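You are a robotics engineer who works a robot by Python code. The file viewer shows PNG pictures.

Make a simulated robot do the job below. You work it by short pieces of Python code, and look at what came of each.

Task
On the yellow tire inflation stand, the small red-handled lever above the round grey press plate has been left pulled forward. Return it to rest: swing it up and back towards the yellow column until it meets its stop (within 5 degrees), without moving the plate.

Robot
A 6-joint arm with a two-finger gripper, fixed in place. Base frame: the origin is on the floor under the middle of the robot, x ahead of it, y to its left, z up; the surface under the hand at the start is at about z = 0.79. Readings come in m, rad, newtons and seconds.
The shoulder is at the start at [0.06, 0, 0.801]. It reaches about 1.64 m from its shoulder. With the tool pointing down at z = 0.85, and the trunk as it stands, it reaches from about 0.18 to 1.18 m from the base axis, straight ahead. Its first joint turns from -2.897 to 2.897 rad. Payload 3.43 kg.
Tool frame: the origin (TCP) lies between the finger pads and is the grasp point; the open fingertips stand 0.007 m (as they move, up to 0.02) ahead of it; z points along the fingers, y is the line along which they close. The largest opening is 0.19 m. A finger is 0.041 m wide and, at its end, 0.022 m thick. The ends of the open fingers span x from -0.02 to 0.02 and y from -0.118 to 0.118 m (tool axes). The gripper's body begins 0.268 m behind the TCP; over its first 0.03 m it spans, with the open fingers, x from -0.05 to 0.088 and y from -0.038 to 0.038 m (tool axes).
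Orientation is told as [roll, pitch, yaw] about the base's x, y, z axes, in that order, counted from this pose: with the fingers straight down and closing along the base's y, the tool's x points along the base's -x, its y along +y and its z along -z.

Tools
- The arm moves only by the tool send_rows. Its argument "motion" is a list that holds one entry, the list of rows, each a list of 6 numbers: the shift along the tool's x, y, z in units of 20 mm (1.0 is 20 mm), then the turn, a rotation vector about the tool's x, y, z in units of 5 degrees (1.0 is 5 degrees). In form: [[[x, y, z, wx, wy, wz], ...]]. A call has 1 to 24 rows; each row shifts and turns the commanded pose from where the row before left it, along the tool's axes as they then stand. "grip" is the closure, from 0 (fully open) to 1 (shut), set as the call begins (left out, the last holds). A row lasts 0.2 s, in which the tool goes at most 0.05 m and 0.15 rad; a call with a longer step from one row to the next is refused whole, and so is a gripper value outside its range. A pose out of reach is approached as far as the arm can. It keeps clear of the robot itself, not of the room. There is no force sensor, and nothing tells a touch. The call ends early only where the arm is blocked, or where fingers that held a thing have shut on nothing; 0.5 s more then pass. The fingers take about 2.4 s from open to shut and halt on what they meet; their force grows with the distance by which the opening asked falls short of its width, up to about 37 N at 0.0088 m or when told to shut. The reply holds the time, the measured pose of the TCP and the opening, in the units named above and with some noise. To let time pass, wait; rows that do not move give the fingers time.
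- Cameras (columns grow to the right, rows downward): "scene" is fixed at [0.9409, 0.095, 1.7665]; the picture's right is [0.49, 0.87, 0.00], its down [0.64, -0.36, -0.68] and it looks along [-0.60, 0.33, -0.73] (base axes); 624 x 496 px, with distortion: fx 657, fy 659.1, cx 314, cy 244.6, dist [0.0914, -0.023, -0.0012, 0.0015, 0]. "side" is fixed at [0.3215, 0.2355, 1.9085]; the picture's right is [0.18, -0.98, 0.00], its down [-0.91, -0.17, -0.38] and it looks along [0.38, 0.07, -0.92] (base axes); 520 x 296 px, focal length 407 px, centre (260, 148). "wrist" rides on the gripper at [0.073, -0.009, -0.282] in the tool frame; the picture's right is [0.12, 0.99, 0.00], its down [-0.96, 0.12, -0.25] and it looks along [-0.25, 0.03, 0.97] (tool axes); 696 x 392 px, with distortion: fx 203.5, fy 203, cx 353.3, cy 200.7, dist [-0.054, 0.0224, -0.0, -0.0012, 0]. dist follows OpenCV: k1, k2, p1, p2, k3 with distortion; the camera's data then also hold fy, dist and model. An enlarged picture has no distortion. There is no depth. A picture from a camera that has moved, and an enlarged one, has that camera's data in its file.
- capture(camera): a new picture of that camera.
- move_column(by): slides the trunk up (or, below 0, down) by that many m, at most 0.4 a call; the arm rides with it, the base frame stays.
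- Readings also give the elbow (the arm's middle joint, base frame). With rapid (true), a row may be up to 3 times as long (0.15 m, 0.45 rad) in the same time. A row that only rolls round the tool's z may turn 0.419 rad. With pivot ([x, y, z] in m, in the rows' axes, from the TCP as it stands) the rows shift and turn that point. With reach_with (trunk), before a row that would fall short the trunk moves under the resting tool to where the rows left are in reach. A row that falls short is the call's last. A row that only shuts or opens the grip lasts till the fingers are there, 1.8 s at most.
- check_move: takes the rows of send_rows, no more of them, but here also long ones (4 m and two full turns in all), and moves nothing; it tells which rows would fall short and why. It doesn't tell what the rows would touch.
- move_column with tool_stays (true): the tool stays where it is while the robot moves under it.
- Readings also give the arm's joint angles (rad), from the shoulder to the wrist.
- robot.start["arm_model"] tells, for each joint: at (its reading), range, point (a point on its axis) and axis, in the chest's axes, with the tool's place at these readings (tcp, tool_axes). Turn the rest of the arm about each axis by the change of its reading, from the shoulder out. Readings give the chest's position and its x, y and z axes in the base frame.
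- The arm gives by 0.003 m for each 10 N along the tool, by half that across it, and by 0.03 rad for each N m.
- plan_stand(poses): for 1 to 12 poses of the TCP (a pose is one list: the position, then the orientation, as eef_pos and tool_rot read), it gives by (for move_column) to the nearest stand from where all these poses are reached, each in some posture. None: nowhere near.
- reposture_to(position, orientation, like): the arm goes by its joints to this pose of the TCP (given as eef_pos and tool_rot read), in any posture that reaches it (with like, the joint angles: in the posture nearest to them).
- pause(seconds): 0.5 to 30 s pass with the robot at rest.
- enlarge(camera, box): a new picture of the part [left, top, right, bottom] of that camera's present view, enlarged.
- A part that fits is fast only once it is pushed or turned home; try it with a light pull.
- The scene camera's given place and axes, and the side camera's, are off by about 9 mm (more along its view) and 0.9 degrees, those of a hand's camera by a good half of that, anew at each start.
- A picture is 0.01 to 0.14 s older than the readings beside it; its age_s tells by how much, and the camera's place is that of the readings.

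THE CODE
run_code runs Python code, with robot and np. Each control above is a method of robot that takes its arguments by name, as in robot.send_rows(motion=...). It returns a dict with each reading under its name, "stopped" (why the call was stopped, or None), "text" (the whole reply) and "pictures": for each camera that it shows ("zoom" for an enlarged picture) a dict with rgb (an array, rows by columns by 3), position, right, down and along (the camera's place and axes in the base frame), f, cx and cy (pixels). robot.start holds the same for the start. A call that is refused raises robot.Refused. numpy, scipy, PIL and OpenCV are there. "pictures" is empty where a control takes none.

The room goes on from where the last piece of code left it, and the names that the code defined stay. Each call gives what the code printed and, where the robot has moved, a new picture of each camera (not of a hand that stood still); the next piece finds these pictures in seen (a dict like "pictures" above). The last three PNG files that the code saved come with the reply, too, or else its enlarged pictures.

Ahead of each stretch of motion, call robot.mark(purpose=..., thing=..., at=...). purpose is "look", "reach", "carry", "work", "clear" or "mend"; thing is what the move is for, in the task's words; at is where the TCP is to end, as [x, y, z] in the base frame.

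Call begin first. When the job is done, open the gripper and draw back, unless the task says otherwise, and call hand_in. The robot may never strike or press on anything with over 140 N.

Request:
begin()

```text
The code runs in /workdir/runs/start0.
clock: 0.0
eef_pos: [0.5552, 0.1961, 1.296]
tool_rot: [0.001, -0.001, 0.002]
width: 0.1899
joint angles: [-0.379, 0.017, 0.0, 1.239, 0.0, 1.885, 0.379]
elbow: [0.1157, 0.0232, 1.5069]
trunk travel left (down, up): [-0.176, 0.064]
chest position: [0.0007, -0.0009, 0.8017]
chest axes: [[1.0, -0.0002, 0.0], [0.0002, 1.0, -0.0001], [0.0, 0.0001, 1.0]]
at 0 s; pictures: scene, wrist, side
```

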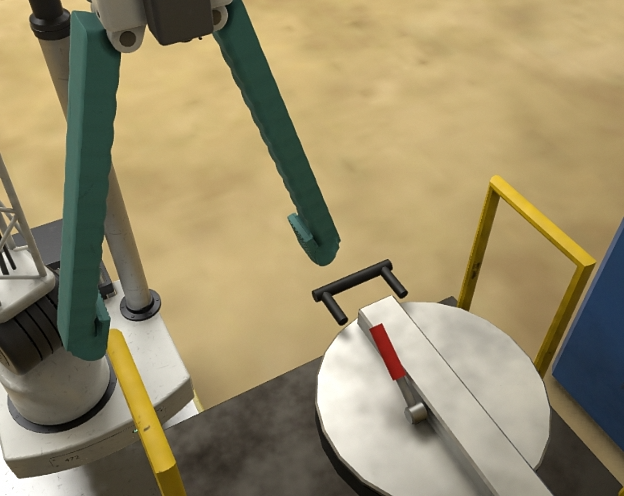

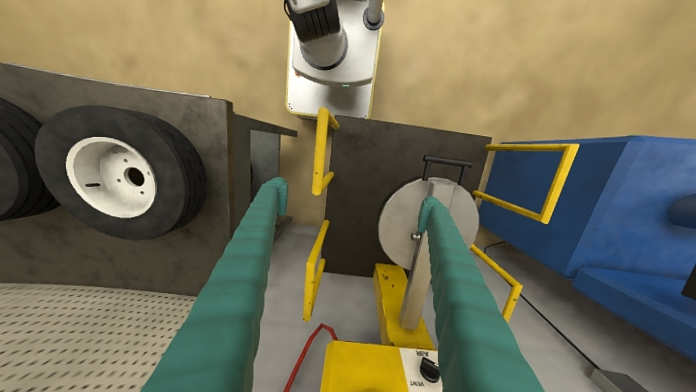

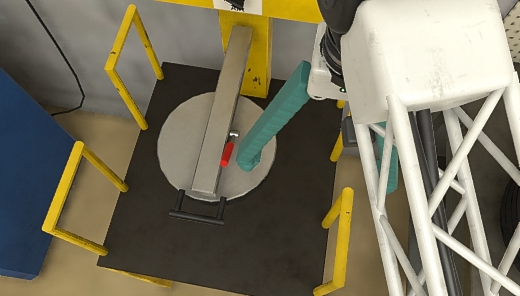

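```python
from PIL import Image
print(robot.start.keys())
print(robot.start['arm_model'])
for k,v in robot.start['pictures'].items():
    print(k,{a:b for a,b in v.items() if a!='rgb'})
z1=robot.enlarge(camera='scene',box=[340,300,470,440])
z2=robot.enlarge(camera='side',box=[190,110,270,190])
for z in (z1,z2):
    print(z['text'])
    print({a:(b if a!='rgb' else b.shape) for a,b in z['pictures']['zoom'].items()})
```

```text
dict_keys(['stopped', 'text', 'clock', 'eef_pos', 'tool_rot', 'width', 'joint angles', 'elbow', 'trunk travel left (down, up)', 'chest position', 'chest axes', 'pictures', 'arm_model'])
{'at': [-0.37856, 0.01763, 0.0, 1.23918, 0.0, 1.88461, 0.37874], 'range': [[-2.86234, 2.86234], [-1.46608, 2.05949], [0.0, 0.0], [0.03491, 2.56563], [-2.86234, 2.86234], [-2.00713, 2.00713], [-3.00197, 3.00197]], 'point': [[0.06, -0.0001, -0.2143], [0.06, -0.0001, 0.0001], [0.0634, 0.0013, 0.2123], [0.1157, 0.022, 0.7068], [0.247, 0.0742, 0.8027], [0.555, 0.1967, 0.9103], [0.555, 0.1967, 0.8403]], 'axis': [[0.0, 0.0001, -1.0], [-0.3695, 0.9292, 0.0001], [0.0, 0.0, 0.0], [-0.3695, 0.9292, 0.0001], [0.8838, 0.3514, 0.3089], [-0.3695, 0.9292, 0.0001], [0.0001, 0.0001, -1.0]], 'slides': [False, False, False, False, False, False, False], 'tcp': [0.555, 0.1967, 0.4953], 'tool_axes': [[-1.0, 0.0002, -0.0001], [0.0002, 1.0, 0.0001], [0.0001, 0.0001, -1.0]]}
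scene {'position': array([0.9409, 0.095 , 1.7665]), 'right': array([0.4877, 0.873 , 0.    ]), 'down': array([ 0.6375, -0.3562, -0.6831]), 'along': array([-0.5964,  0.3332, -0.7303]), 'f': 657.0, 'cx': 314.0, 'cy': 244.6, 'fy': 659.1, 'dist': array([ 0.0914, -0.023 , -0.0012,  0.0015,  0.    ]), 'model': 'radial', 'age_s': 0.081}
wrist {'position': array([0.481 , 0.1865, 1.5773]), 'right': array([-1.185e-01,  9.929e-01,  8.000e-04]), 'down': array([0.9622, 0.1146, 0.2471]), 'along': array([ 0.2452,  0.03  , -0.969 ]), 'f': 203.5, 'cx': 353.3, 'cy': 200.7, 'fy': 203.0, 'dist': array([-0.054 ,  0.0224, -0.    , -0.0012,  0.    ]), 'model': 'radial', 'age_s': 0.024}
side {'position': array([0.3215, 0.2355, 1.9085]), 'right': array([ 0.1844, -0.9828,  0.    ]), 'down': array([-0.9079, -0.1704, -0.3829]), 'along': array([ 0.3763,  0.0706, -0.9238]), 'f': 406.6, 'cx': 260.0, 'cy': 148.0, 'age_s': 0.069}
3.59 times; it has an f, cx and cy of its own
{'position': array([0.9409, 0.095 , 1.7665]), 'right': array([0.4877, 0.873 , 0.    ]), 'down': array([ 0.6375, -0.3562, -0.6831]), 'along': array([-0.5964,  0.3332, -0.7303]), 'f': 2355.4, 'cx': -12.0, 'cy': -197.0, 'age_s': 0.081, 'rgb': (497, 624, 3)}
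3.70 times; it has an f, cx and cy of its own
{'position': array([0.3215, 0.2355, 1.9085]), 'right': array([ 0.1844, -0.9828,  0.    ]), 'down': array([-0.9079, -0.1704, -0.3829]), 'along': array([ 0.3763,  0.0706, -0.9238]), 'f': 1504.5, 'cx': 371.0, 'cy': 140.6, 'age_s': 0.069, 'rgb': (296, 520, 3)}
at 0 s; pictures: 002_zoom.png, 003_zoom.png
```

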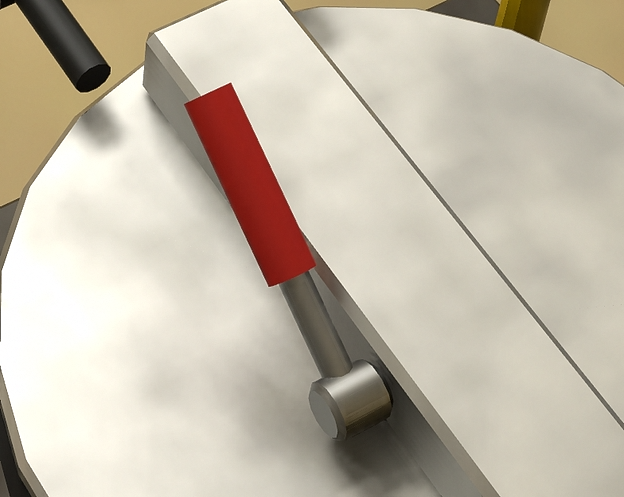

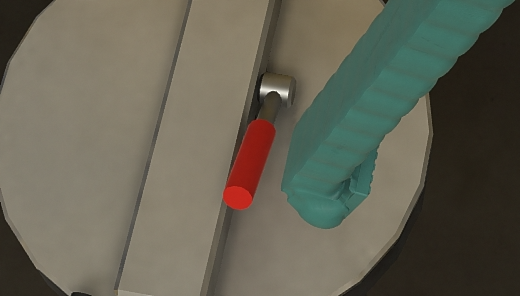

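```python
def save(p,name,scale=1):
    im=Image.fromarray(p['rgb'])
    if scale!=1: im=im.resize((int(im.width*scale),int(im.height*scale)),Image.LANCZOS)
    im.save(name)
z3=robot.enlarge(camera='wrist',box=[370,140,500,290])
z4=robot.enlarge(camera='side',box=[130,0,330,240])
z5=robot.enlarge(camera='scene',box=[290,240,624,496])
for i,z in enumerate((z3,z4,z5)):
    print(z['text'])
    print({a:(b if a!='rgb' else b.shape) for a,b in z['pictures']['zoom'].items()})
    save(z['pictures']['zoom'],f'a{i}.png',2)
```

```text
2.52 times; it has an f, cx and cy of its own
{'position': array([0.481 , 0.1865, 1.5773]), 'right': array([-1.185e-01,  9.929e-01,  8.000e-04]), 'down': array([0.9622, 0.1146, 0.2471]), 'along': array([ 0.2452,  0.03  , -0.969 ]), 'f': 512.1, 'cx': 136.3, 'cy': 157.2, 'age_s': 0.024, 'rgb': (390, 696, 3)}
1.23 times; it has an f, cx and cy of its own
{'position': array([0.3215, 0.2355, 1.9085]), 'right': array([ 0.1844, -0.9828,  0.    ]), 'down': array([-0.9079, -0.1704, -0.3829]), 'along': array([ 0.3763,  0.0706, -0.9238]), 'f': 501.5, 'cx': 297.0, 'cy': 182.5, 'age_s': 0.069, 'rgb': (296, 520, 3)}
1.90 times; it has an f, cx and cy of its own
{'position': array([0.9409, 0.095 , 1.7665]), 'right': array([0.4877, 0.873 , 0.    ]), 'down': array([ 0.6375, -0.3562, -0.6831]), 'along': array([-0.5964,  0.3332, -0.7303]), 'f': 1251.1, 'cx': 45.6, 'cy': 23.0, 'age_s': 0.081, 'rgb': (497, 624, 3)}
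at 0 s; pictures: a0.png, a1.png, a2.png
```

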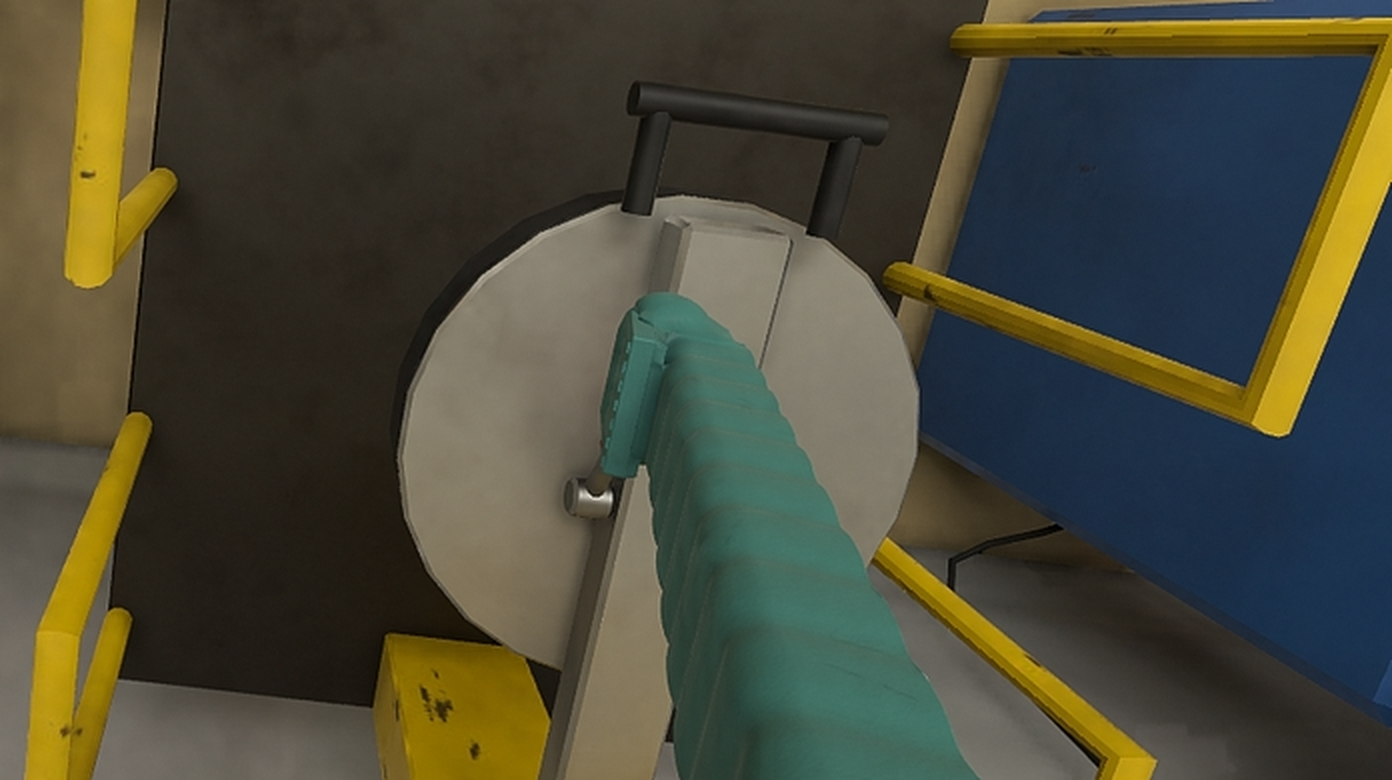

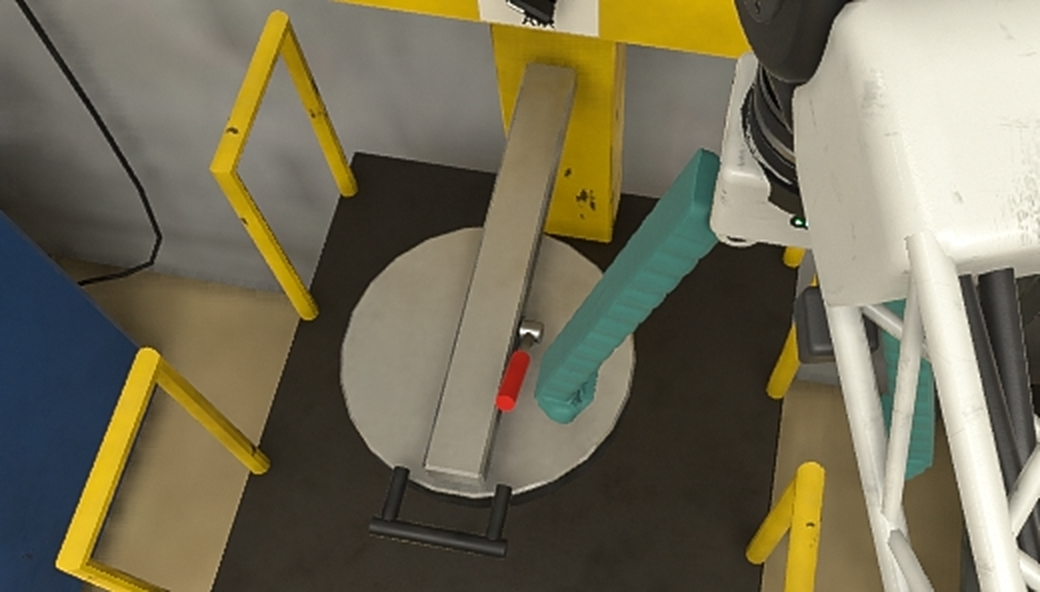

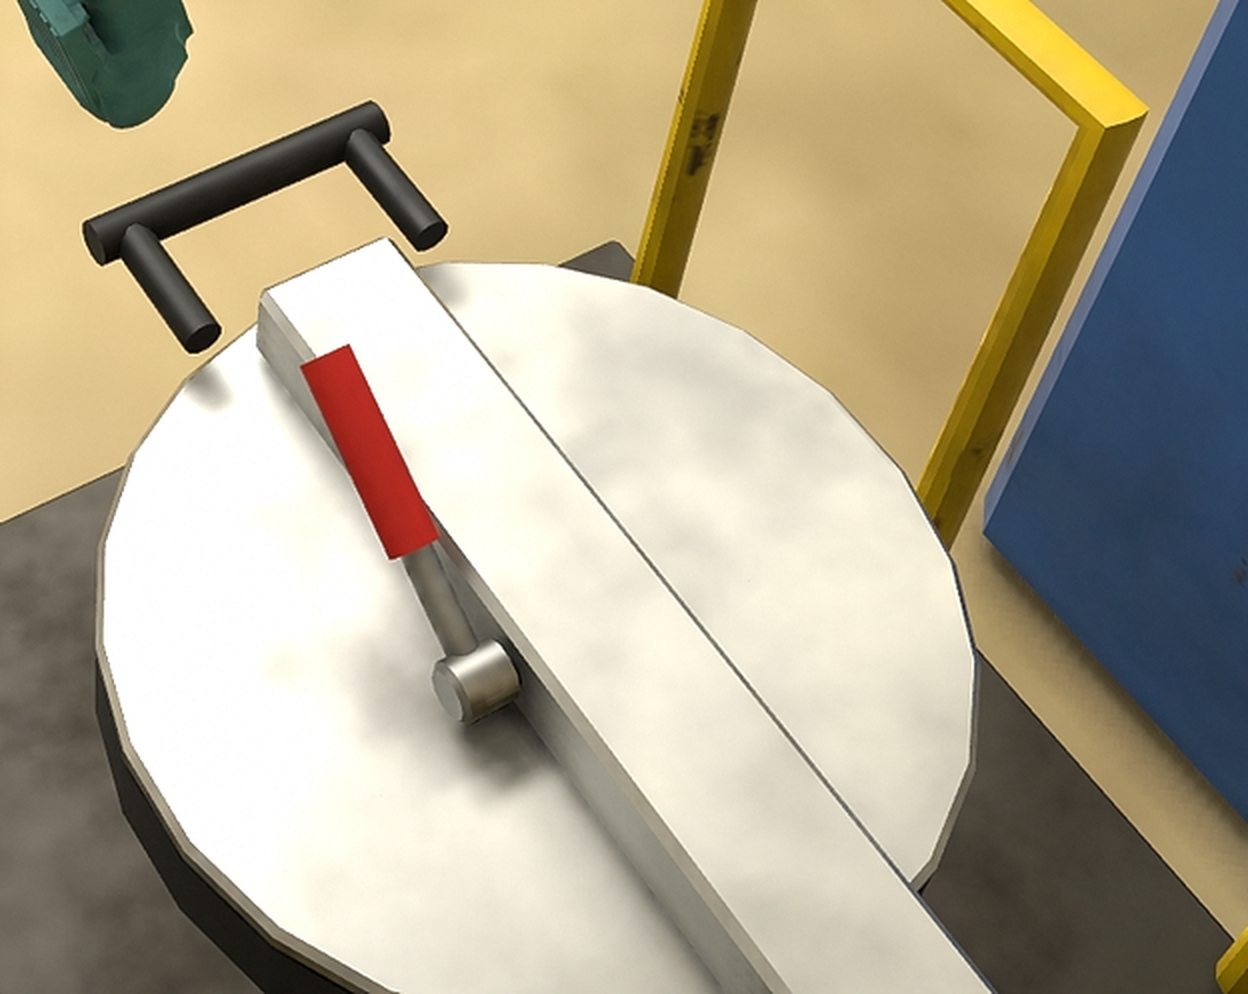

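```python
np.set_printoptions(precision=4,suppress=True)
def ray(p,uv,s=1):
    u=(uv[0]+0.5)/s-0.5; v=(uv[1]+0.5)/s-0.5
    d=p['along']+p['right']*(u-p['cx'])/p['f']+p['down']*(v-p['cy'])/p.get('fy',p['f'])
    return p['position'],d/np.linalg.norm(d)
def tri(*rays):
    A=np.zeros((3,3));b=np.zeros(3)
    for o,d in rays:
        M=np.eye(3)-np.outer(d,d);A+=M;b+=M@o
    x=np.linalg.solve(A,b)
    return x,np.array([np.linalg.norm(np.cross(x-o,d)) for o,d in rays])
P=lambda z:z['pictures']['zoom']
S1,D1,W3,D4,S5=map(P,(z1,z2,z3,z4,z5))
print('tip',tri(ray(S1,(208,94)),ray(D1,(238,197))))
print('red base',tri(ray(S1,(292,276)),ray(D1,(262,130))))
print('hub c',tri(ray(S1,(350,399)),ray(D1,(277,91)),ray(W3,(590,498),2)))
print('hub c',tri(ray(S1,(350,399)),ray(D1,(277,91))))
print('hub face',tri(ray(S1,(324,412)),ray(D1,(292,94)),ray(W3,(571,497),2)))
print('strut -y',tri(ray(S5,(203,337),2),ray(D4,(503,488),2),ray(W3,(635,210),2)))
print('strut +y',tri(ray(S5,(431,236),2),ray(D4,(402,469),2),ray(W3,(821,234),2)))
print('arm -y',tri(ray(S5,(270,289),2),ray(D4,(481,476),2),ray(W3,(691,227),2)))
print('arm +y',tri(ray(S5,(386,238),2),ray(D4,(428,466),2),ray(W3,(789,239),2)))
print('rail',tri(ray(S5,(1125,115),2),ray(D4,(148,355),2),ray(W3,(1272,430),2)))
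```

```text
tip (array([0.586 , 0.3644, 1.1561]), array([0.008, 0.008]))
red base (array([0.6392, 0.3646, 1.1237]), array([0.0075, 0.0075]))
hub c (array([0.6745, 0.3659, 1.1038]), array([0.0061, 0.0095, 0.0036]))
hub c (array([0.6743, 0.3648, 1.1015]), array([0.0077, 0.0077]))
hub face (array([0.6745, 0.3565, 1.1041]), array([0.0058, 0.0093, 0.0036]))
strut -y (array([0.5303, 0.3591, 1.1053]), array([0.0061, 0.0085, 0.0025]))
strut +y (array([0.5314, 0.4467, 1.1055]), array([0.0072, 0.01  , 0.003 ]))
arm -y (array([0.5336, 0.3792, 1.1212]), array([0.0084, 0.0111, 0.003 ]))
arm +y (array([0.534 , 0.4239, 1.121 ]), array([0.0083, 0.0113, 0.0034]))
rail (array([0.5996, 0.6998, 1.0939]), array([0.0082, 0.0132, 0.0052]))
at 0 s; pictures: none, as the robot has not moved
```

```python
z6=robot.enlarge(camera='scene',box=[260,180,370,280])
z7=robot.enlarge(camera='wrist',box=[290,250,520,392])
z8=robot.enlarge(camera='side',box=[140,0,340,110])
for i,z in enumerate((z6,z7,z8)):
    print(z['text'])
    print({a:(b if a!='rgb' else b.shape) for a,b in z['pictures']['zoom'].items() if a in('f','cx','cy')})
    save(z['pictures']['zoom'],f'b{i}.png',2)
```

```text
4.98 times; it has an f, cx and cy of its own
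{'f': 3274.9, 'cx': 307.0, 'cy': 320.6}
2.62 times; it has an f, cx and cy of its own
{'f': 533.9, 'cx': 206.4, 'cy': -130.6}
2.60 times; it has an f, cx and cy of its own
{'f': 1057.2, 'cx': 312.0, 'cy': 384.8}
at 0 s; pictures: b0.png, b1.png, b2.png
```

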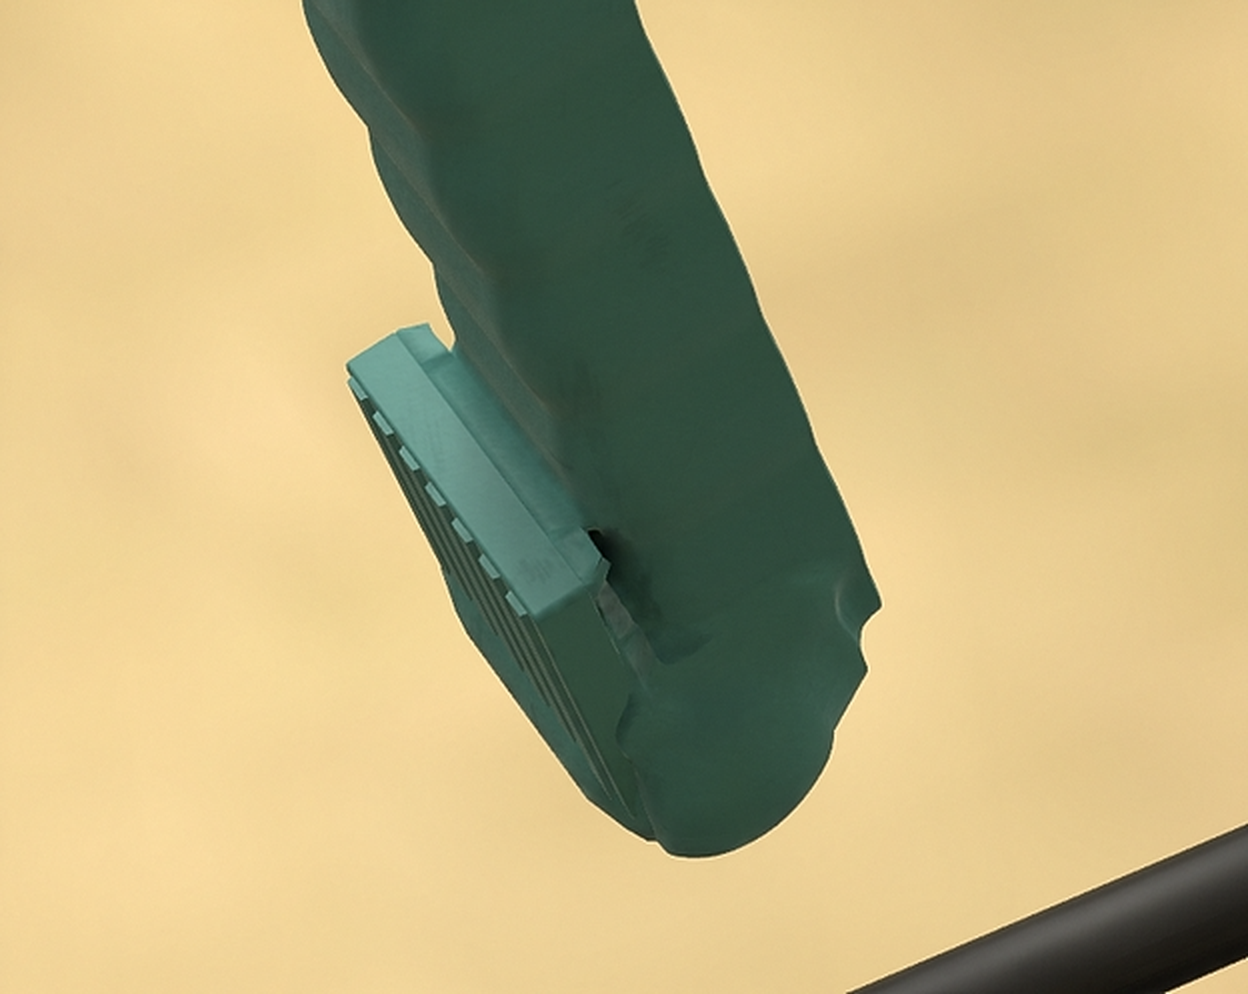

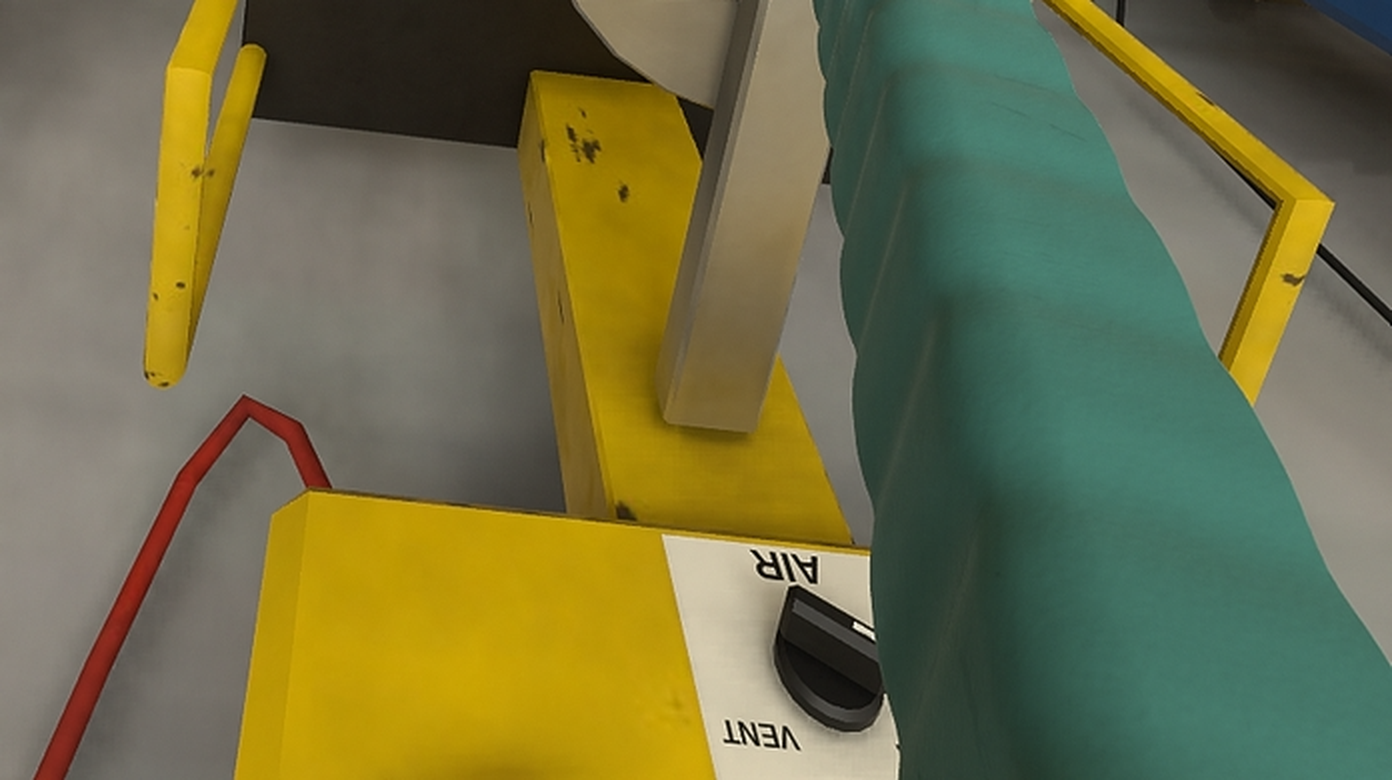

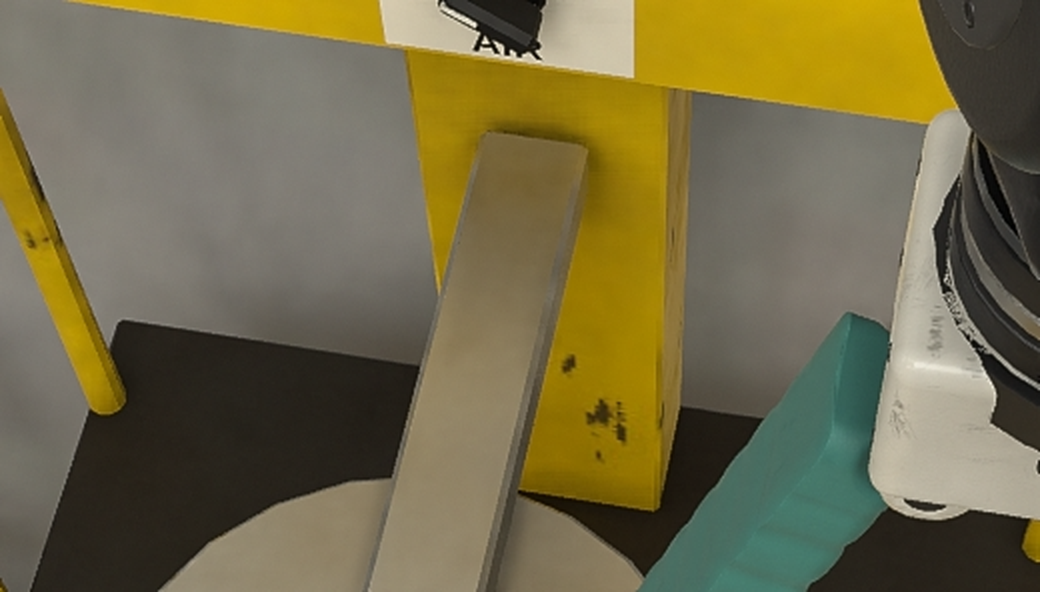

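```python
S6,W7,D8=map(P,(z6,z7,z8))
print('arm root -y',tri(ray(W7,(673,424),2),ray(D8,(581,144),2)))
print('arm root +y',tri(ray(W7,(753,432),2),ray(D8,(488,132),2)))
print('panel label corner',tri(ray(W7,(663,536),2),ray(D8,(633,77),2)))
print('knob',tri(ray(W7,(796,597),2),ray(D8,(530,45),2)))
print('col base',tri(ray(W7,(534,72),2),ray(D8,(657,510),2)))
def onz(r,z):
    o,d=r;return o+d*(z-o[2])/d[2]
for nm,a,b in [('wrist-y',ray(W3,(691,227),2),ray(W7,(673,424),2)),('wrist+y',ray(W3,(789,239),2),ray(W7,(753,432),2)),
   ('side-y',ray(D4,(481,476),2),ray(D8,(581,144),2)),('side+y',ray(D4,(428,466),2),ray(D8,(488,132),2)),
   ('scene+y',ray(S5,(386,238),2),ray(S5,(995,992),2))]:
    A,B=onz(a,1.121),onz(b,1.121);print(nm,A,B,np.degrees(np.arctan2(B[1]-A[1],B[0]-A[0])))
```

```text
arm root -y (array([0.921 , 0.3681, 1.1501]), array([0.0006, 0.0006]))
arm root +y (array([0.9229, 0.41  , 1.1475]), array([0.0003, 0.0003]))
panel label corner (array([0.8931, 0.3395, 1.2319]), array([0.0002, 0.0002]))
knob (array([0.8643, 0.3739, 1.275 ]), array([0.0003, 0.0003]))
col base (array([0.8956, 0.3251, 0.8824]), array([0.0004, 0.0004]))
wrist-y [0.5337 0.3825 1.121 ] [0.9503 0.3807 1.121 ] -0.24748440251166914
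wrist+y [0.5338 0.4277 1.121 ] [0.9504 0.4237 1.121 ] -0.550991623656337
side-y [0.5297 0.3684 1.121 ] [0.9447 0.3728 1.121 ] 0.6026736220056372
side+y [0.53   0.4128 1.121 ] [0.9435 0.4162 1.121 ] 0.4671691883782845
scene+y [0.5365 0.432  1.121 ] [0.8237 0.4305 1.121 ] -0.3046813276321702
at 0 s; pictures: none, as the robot has not moved
```

```python
from scipy.spatial.transform import Rotation as Rot, Slerp
from PIL import ImageDraw
import cv2
R0=np.diag([-1.,1,-1])
def pose(r): return np.array(r['eef_pos']),Rot.from_euler('xyz',r['tool_rot']).as_matrix()@R0
def proj(p,X):
    d=np.array(X)-p['position'];x=d@p['right']/(d@p['along']);y=d@p['down']/(d@p['along'])
    if 'dist' in p:
        k1,k2,p1,p2,k3=p['dist'];r2=x*x+y*y;k=1+k1*r2+k2*r2**2+k3*r2**3
        x,y=x*k+2*p1*x*y+p2*(r2+2*x*x),y*k+p1*(r2+2*y*y)+2*p2*x*y
    return np.array([p['cx']+p['f']*x,p['cy']+p.get('fy',p['f'])*y])
def draw(p,lines,name,s=2):
    im=Image.fromarray(p['rgb']);im=im.resize((im.width*s,im.height*s),Image.LANCZOS);d=ImageDraw.Draw(im)
    for L in lines:
        q=[tuple((proj(p,X)+.5)*s-.5) for X in L]
        if len(q)>1:d.line(q,fill=(255,0,255),width=1)
        for u,v in q:d.ellipse([u-2,v-2,u+2,v+2],outline=(0,255,255))
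    im.save(name)
p0,Rs=pose(robot.start)
box=[[p0+Rs@np.array(v) for v in [(-.02,.095,z),(.02,.095,z),(.02,.118,z),(-.02,.118,z),(-.02,.095,z)]] for z in (0.007,-0.005)]
draw(S6,box,'c0.png',1);draw(D1,box,'c1.png');draw(W3,box,'c2.png')
def Ra(a): return Rot.from_euler('y',-a,degrees=True).as_matrix()@R0
def rows_for(start,poses):
    p,R=start;out=[]
    for q,Q in poses:
        out.append(list(R.T@(q-p)/0.02)+list(np.degrees(Rot.from_matrix(R.T@Q).as_rotvec())/5));p,R=q,Q
    return [[float(x) for x in r] for r in out]
def interp(a,b,n,ease=True):
    sl=Slerp([0,1],Rot.from_matrix([a[1],b[1]]));out=[]
    for i in range(1,n+1):
        t=i/n
        if ease:t=0.5*t+0.5*(3*t*t-2*t**3)
        out.append((a[0]+(b[0]-a[0])*t,sl(t).as_matrix()))
    return out
H=np.array([0.6745,0.366,1.1035])
def u(e): e=np.radians(e);return np.array([-np.cos(e),0,np.sin(e)])
pre=(H+0.155*u(31)+0.003*u(121),Ra(59))
path=interp((p0,Rs),pre,12)+[(H+0.098*u(e),Ra(max(90-e,0))) for e in (31,40,50,60,70,80,90,100,110,120)]
print(robot.check_move(motion=[rows_for((p0,Rs),path)])['text'])
```

```text
every row is in reach
at 0 s; pictures: scene, wrist, side, c0.png, c1.png, c2.png
```

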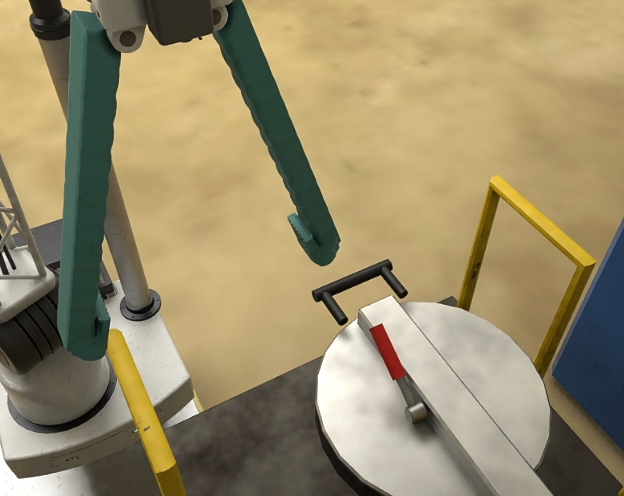

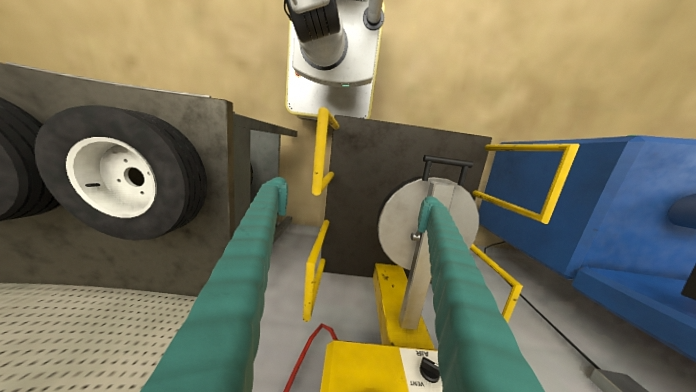

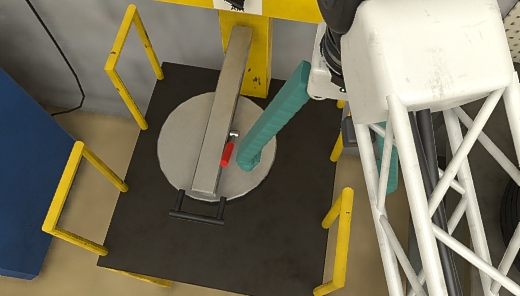

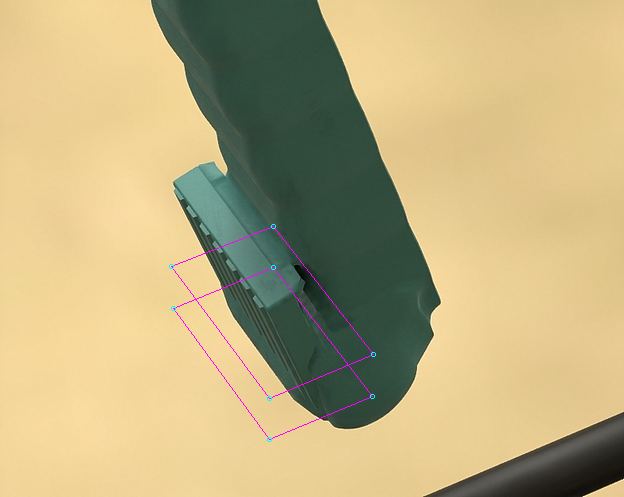

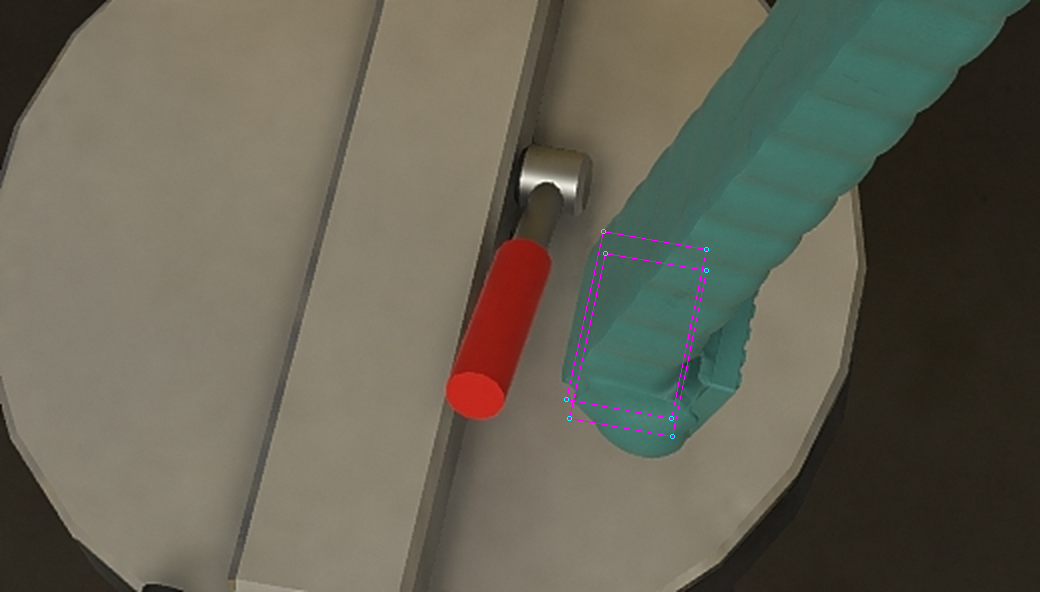

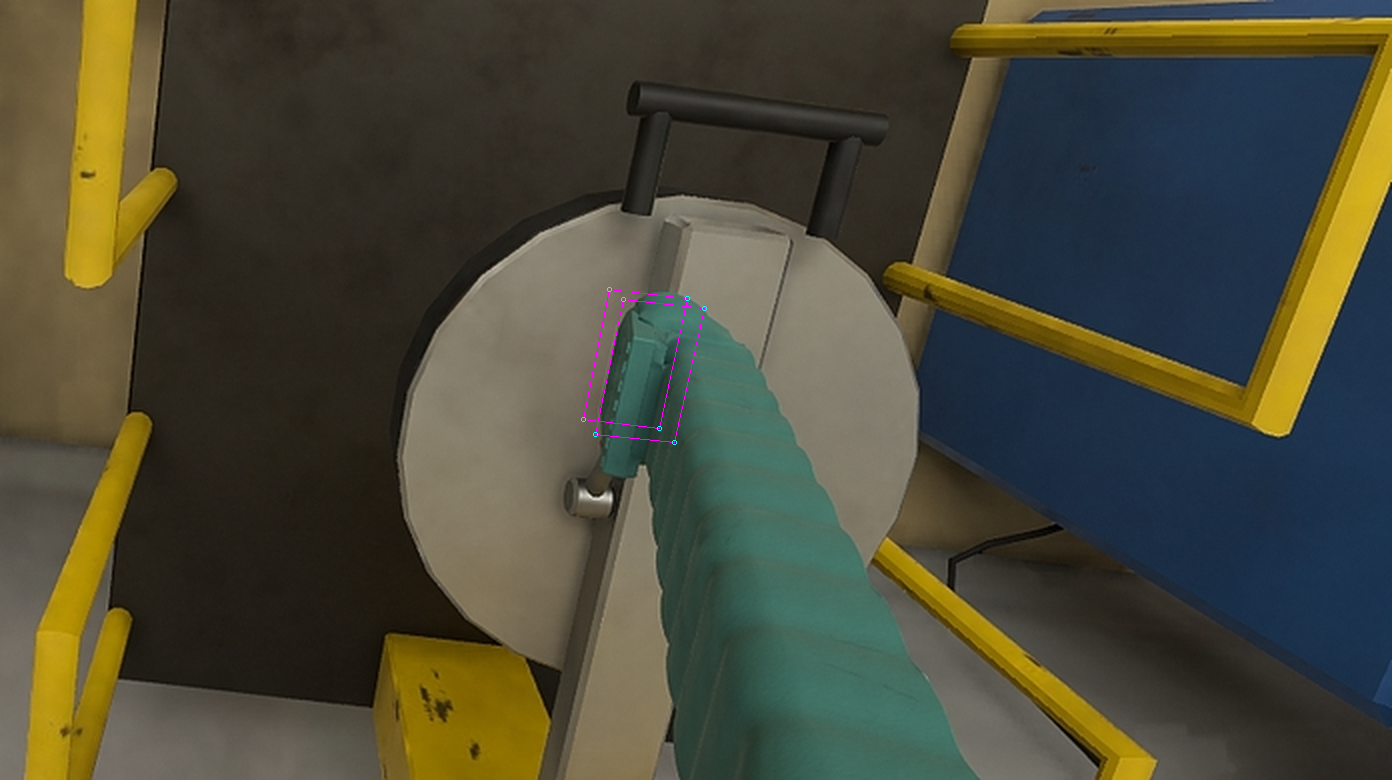

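```python
H=np.array([0.6745,0.363,1.1035])
cmd=(np.array([0.5552,0.1961,1.296]),R0.copy())
def go(path,grip=None):
    global cmd,last
    kw={} if grip is None else {'grip':grip}
    last=robot.send_rows(motion=[rows_for(cmd,path)],**kw);cmd=path[-1]
    p,R=pose(last)
    print('stopped',last['stopped'],'pos',p,'err',p-cmd[0],'roterr',np.degrees(Rot.from_matrix(R@cmd[1].T).as_rotvec()),'w',last['width'])
    return last
pre=(H+0.155*u(31)+0.003*u(121),Ra(59))
robot.mark(purpose='reach',thing='red-handled lever',at=[float(x) for x in pre[0]])
r1=go(interp(cmd,pre,13),grip=0.68)
print(r1['text'])
```

```text
stopped None pos [0.5428 0.3633 1.1859] err [-0.0004  0.0003 -0.    ] roterr [-0.1474 -0.072  -0.1884] w 0.0612
clock: 3.1
eef_pos: [0.5428, 0.3633, 1.1859]
tool_rot: [-0.005, -1.031, 0.001]
width: 0.0612
joint angles: [-1.236, -0.232, 0.0, 2.094, -1.1, 1.145, 1.663]
elbow: [0.0228, -0.11, 1.4996]
joints allow a turn about the tool's z of: [1.222, -4.538]
trunk travel left (down, up): [-0.176, 0.064]
chest position: [0.0007, -0.001, 0.8017]
chest axes: [[1.0, 0.0, 0.0], [0.0, 1.0, 0.0], [0.0, 0.0, 1.0]]
at 3 s; pictures: scene, wrist, side
```

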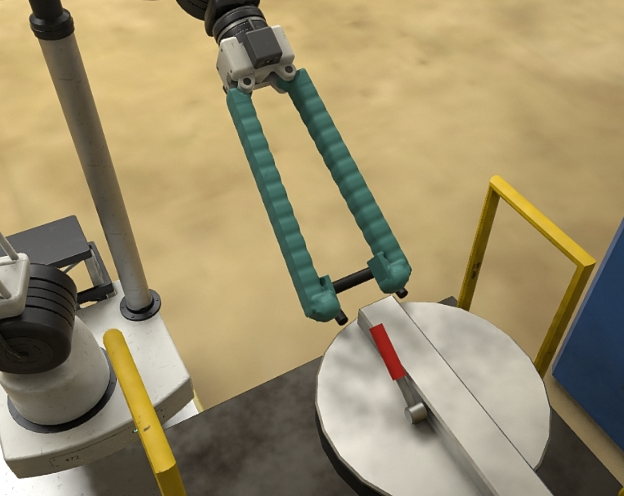

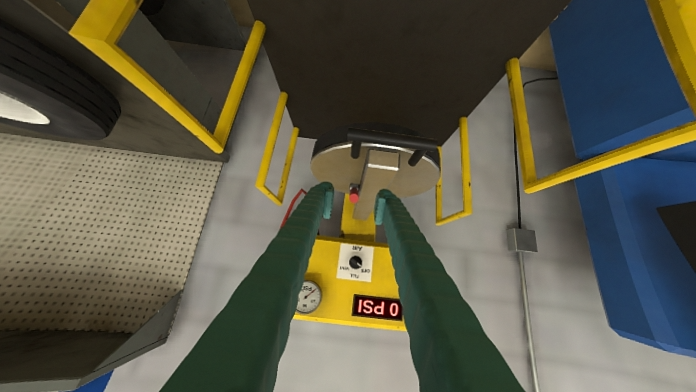

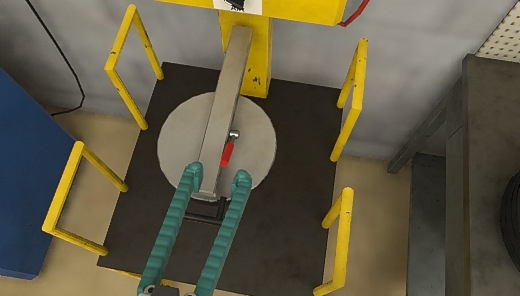

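```python
W9=P(robot.enlarge(camera='wrist',box=[305,135,435,230]))
S10=P(robot.enlarge(camera='scene',box=[280,235,470,435]))
D11=P(robot.enlarge(camera='side',box=[160,120,280,230]))
for i,z in enumerate((W9,S10,D11)):
    print({a:b for a,b in z.items() if a!='rgb'})
    save(z,f'd{i}.png',2)
```

```text
{'position': array([0.2633, 0.3561, 1.2683]), 'right': array([-0.0568,  0.9927, -0.1065]), 'down': array([0.2821, 0.1182, 0.9521]), 'along': array([ 0.9577,  0.0241, -0.2867]), 'f': 821.5, 'cx': 278.7, 'cy': 269.7, 'age_s': 0.044}
{'position': array([0.9409, 0.095 , 1.7665]), 'right': array([0.4877, 0.873 , 0.    ]), 'down': array([ 0.6375, -0.3562, -0.6831]), 'along': array([-0.5964,  0.3332, -0.7303]), 'f': 1646.7, 'cx': 160.3, 'cy': 23.9, 'age_s': 0.101}
{'position': array([0.3215, 0.2355, 1.9085]), 'right': array([ 0.1844, -0.9828,  0.    ]), 'down': array([-0.9079, -0.1704, -0.3829]), 'along': array([ 0.3763,  0.0706, -0.9238]), 'f': 1094.2, 'cx': 367.6, 'cy': 75.3, 'age_s': 0.09}
at 3 s; pictures: d0.png, d1.png, d2.png
```

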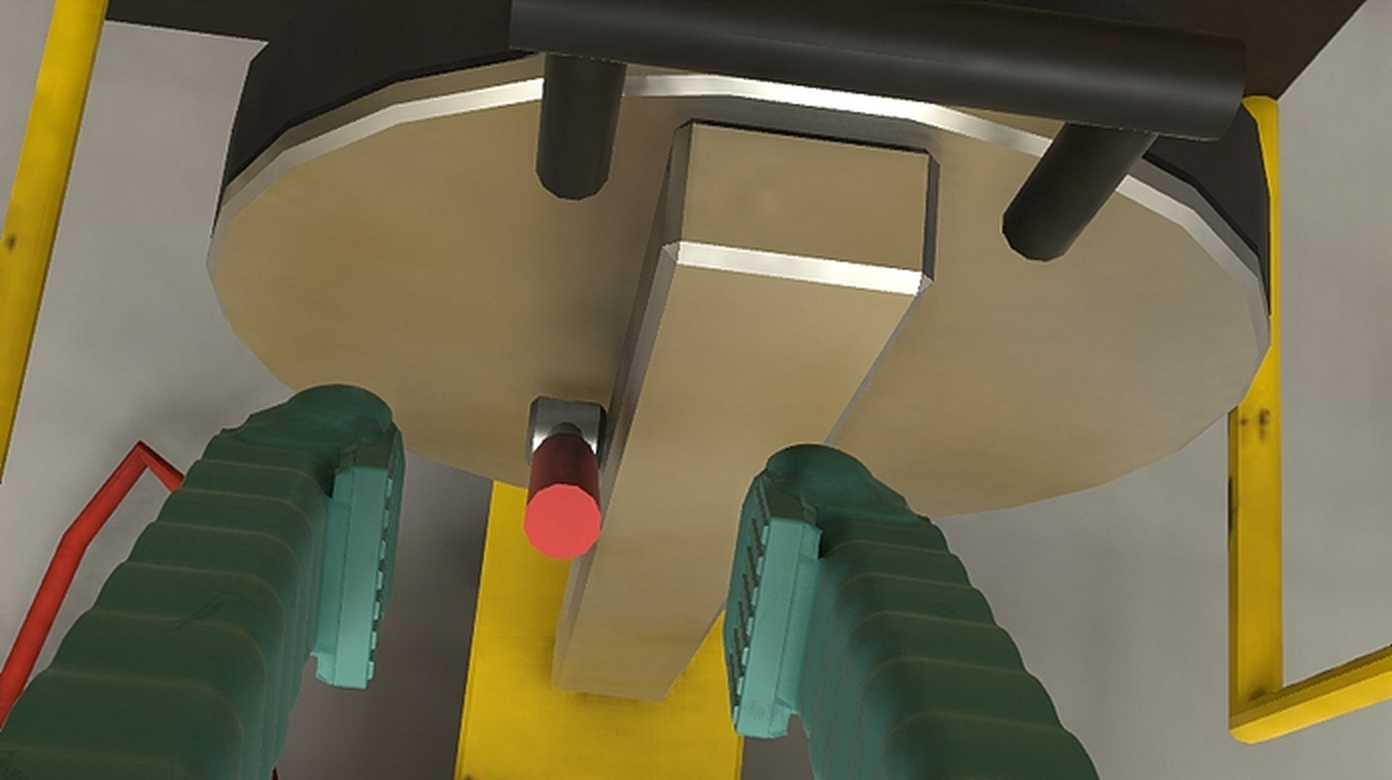

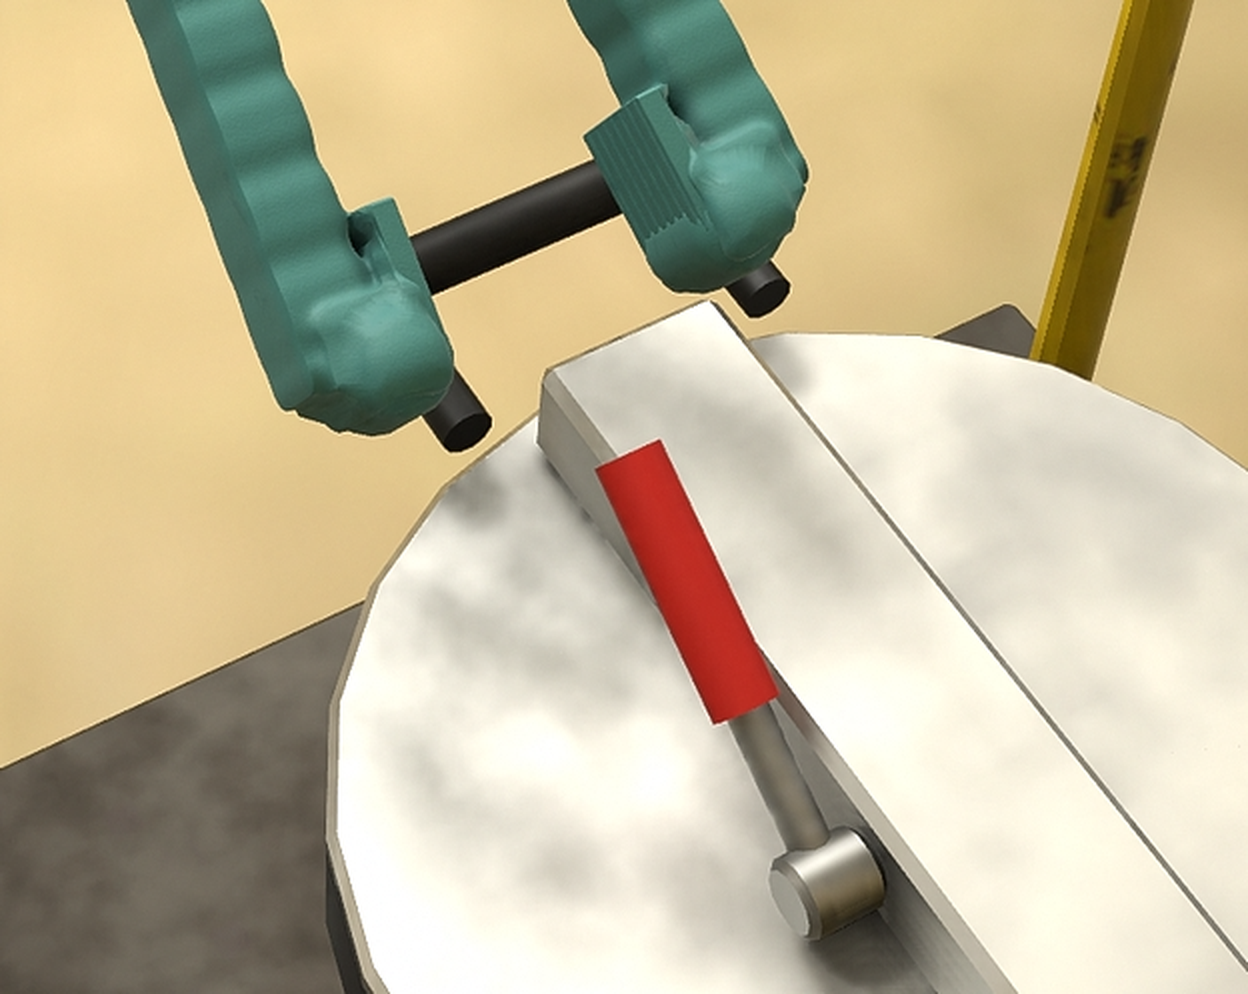

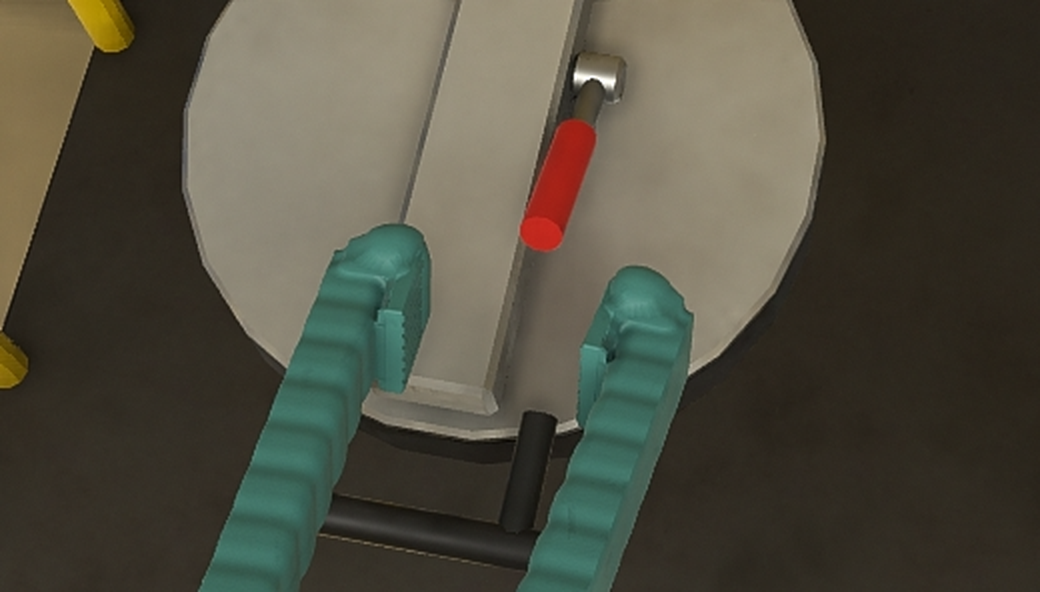

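```python
from scipy.optimize import least_squares
p1,R1=pose(r1)
views={'S1':(S1,'s',None),'S5':(S5,'s',None),'S10':(S10,'s',None),'D1':(D1,'d',None),'D4':(D4,'d',None),'D8':(D8,'d',None),'D11':(D11,'d',None),
 'W3':(W3,'w',Rs),'W7':(W7,'w',Rs),'W9':(W9,'w',R1)}
obs={'tip':[('S1',208,94,1),('S10',629,454,2),('D1',475,395,2),('D11',541,233,2),('W9',562,521,2)],
'hub':[('S1',350,399,1),('S10',828,883,2),('D1',554,180,2),('D11',599,77,2),('W9',567,431,2),('W3',590,498,2)],
'a-':[('S5',270,289,2),('S10',556,370,2),('D11',484,390,2),('W9',677,264,2),('W3',692,231,2)],
'a+':[('S5',386,238,2),('S10',709,301,2),('D1',238,579,2),('W9',916,294,2),('W3',788,241,2)],
'r-':[('W7',673,424,2),('D8',581,144,2),('W9',563,689,2)],
'r+':[('W7',753,432,2),('D8',488,132,2),('W9',664,701,2)],
's-':[('S5',203,337,2),('S10',468,432,2),('W9',572,170,2)],
's+':[('S5',431,236,2),('S10',768,299,2),('W9',1038,229,2)],
'cb':[('W7',534,72,2),('D8',657,510,2)]}
pads=[((1,-1),'W9',386,470),((-1,-1),'W9',366,687),((1,1),'W9',771,516),((-1,1),'W9',740,737),
((-1,1),'S10',637,99),((1,1),'S10',584,136),((-1,-1),'S10',394,198),
((-1,1),'D11',404,311),((1,1),'D11',402,392),((-1,-1),'D11',582,345),((1,-1),'D11',580,425)]
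def corr(p,c,Rt=None):
    t,w=c[:3],c[3:]
    if Rt is not None:t,w=Rt@t,Rt@w
    M=Rot.from_rotvec(w).as_matrix();q=dict(p);q['position']=p['position']+t
    for k in('right','down','along'):q[k]=M@p[k]
    return q
names=list(obs)
X0=[tri(*[ray(views[v][0],(a,b),s) for v,a,b,s in obs[n]])[0] for n in names]
def unpack(x):return {'s':x[0:6],'d':x[6:12],'w':x[12:18]},x[18:21],x[21:].reshape(-1,3)
def res(x):
    C,pd,X=unpack(x);V={k:corr(p,C[c],Rt) for k,(p,c,Rt) in views.items()};r=[]
    def e(v,Xi,a,b,s):
        p=V[v];return (proj(p,Xi)-((np.array([a,b])+.5)/s-.5))/p['f']*np.linalg.norm(Xi-p['position'])/0.0008
    for n,Xi in zip(names,X):
        for v,a,b,s in obs[n]:r+=list(e(v,Xi,a,b,s))
    for (sx,sy),v,a,b in pads:r+=list(e(v,p1+R1@(pd*[sx,sy,1]),a,b,2))
    for k,sc in(('s',1),('d',1),('w',.55)):r+=list(C[k][:3]/(.006*sc))+list(C[k][3:]/(.01*sc))
    return np.array(r)
sol=least_squares(res,np.r_[np.zeros(18),.018,.031,-.018,np.ravel(X0)])
C,pd,X=unpack(sol.x);print(C,pd,np.sqrt(np.mean(sol.fun**2)),np.abs(sol.fun).max())
sd=np.sqrt(np.diag(np.linalg.inv(sol.jac.T@sol.jac)))[21:].reshape(-1,3)
for n,x,s in zip(names,X,sd):print(n,x,s)
d=X[0]-X[1];print(np.linalg.norm(d),np.degrees(np.arctan2(d[2],-d[0])), 'dia',38/821.5*np.linalg.norm(X[0]-W9['position']))
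```

```text
{'s': array([-0.0072,  0.0013, -0.0045, -0.0008,  0.0053,  0.0131]), 'd': array([ 0.0018,  0.0023,  0.0029,  0.0075,  0.0021, -0.0031]), 'w': array([ 0.0033, -0.0004, -0.0039,  0.0068, -0.0003, -0.0061])} [ 0.0186  0.0311 -0.0285] 0.4537507636467163 1.3126876553708586
tip [0.581  0.3629 1.1667] [0.001  0.0005 0.0008]
hub [0.6683 0.3634 1.1146] [0.0011 0.0007 0.001 ]
a- [0.5299 0.3768 1.1312] [0.0009 0.0005 0.0009]
a+ [0.5297 0.4207 1.131 ] [0.0009 0.0006 0.0009]
r- [0.942  0.3786 1.1278] [0.0019 0.0013 0.0018]
r+ [0.9418 0.4215 1.1274] [0.0019 0.0013 0.0018]
s- [0.5268 0.355  1.1166] [0.0011 0.0006 0.001 ]
s+ [0.5269 0.4419 1.1163] [0.0011 0.0007 0.0009]
cb [0.9537 0.343  0.7809] [0.0124 0.0039 0.0215]
0.1016568822937387 30.85755427278463 dia 0.015431534163631092
at 3 s; pictures: none, as the robot has not moved
```

```python
V={k:corr(p,C[c],Rt) for k,(p,c,Rt) in views.items()}
def ony(r,y):
    o,d=r;return o+d*(y-o[1])/d[1]
for v,uv,y in [('D11',(403,224),.041),('D11',(638,266),-.041),('W9',(820,445),.041),('W9',(342,385),-.041),('S10',(695,292),.040),('S10',(646,245),.031),('S10',(710,230),.031),('S10',(683,217),.031),('S10',(375,434),-.041)]:
    x=ony(ray(V[v],uv,2),p1[1]+y);print(v,R1.T@(x-p1),x-p1)
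```

```text
D11 [-0.0264  0.041   0.007 ] [0.0197 0.041  0.019 ]
D11 [-0.0211 -0.041   0.0127] [ 0.0216 -0.041   0.0117]
W9 [ 0.0274  0.041  -0.0047] [-0.018   0.041  -0.0212]
W9 [ 0.0294 -0.0411 -0.0169] [-0.0298 -0.041  -0.0164]
S10 [0.0182 0.0401 0.0148] [ 0.0035  0.04   -0.0233]
S10 [0.0116 0.031  0.0006] [-0.0053  0.031  -0.0103]
S10 [-0.0249  0.031   0.0052] [0.0173 0.031  0.0187]
S10 [-0.0145  0.031  -0.0004] [0.0072 0.031  0.0126]
S10 [ 0.0332 -0.0409  0.0147] [-0.0046 -0.041  -0.036 ]
at 3 s; pictures: none, as the robot has not moved
```

```python
H=np.array([0.6683,0.3631,1.1146]);RG=0.088
def arc(e,r=RG): return (H+r*u(e)+0.001*u(e+90),Ra(max(90-e,0)))
g=arc(31)
robot.mark(purpose='reach',thing='red-handled lever',at=[float(x) for x in g[0]])
go(interp(cmd,g,5),grip=0.8)
r2=go([g],grip=0.94)
W12=P(robot.enlarge(camera='wrist',box=[305,165,405,235]))
S13=P(robot.enlarge(camera='scene',box=[330,290,470,440]))
D14=P(robot.enlarge(camera='side',box=[190,110,270,190]))
```

```text
stopped None pos [0.5928 0.3648 1.16  ] err [-0.0006  0.0017 -0.0008] roterr [-0.2065 -0.0147 -0.3438] w 0.0381
stopped None pos [0.5925 0.3634 1.1599] err [-0.0009  0.0003 -0.0009] roterr [-0.2064 -0.0158  0.2864] w 0.0149
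at 6 s; pictures: scene, wrist, side, 019_zoom.png, 020_zoom.png, 021_zoom.png
```

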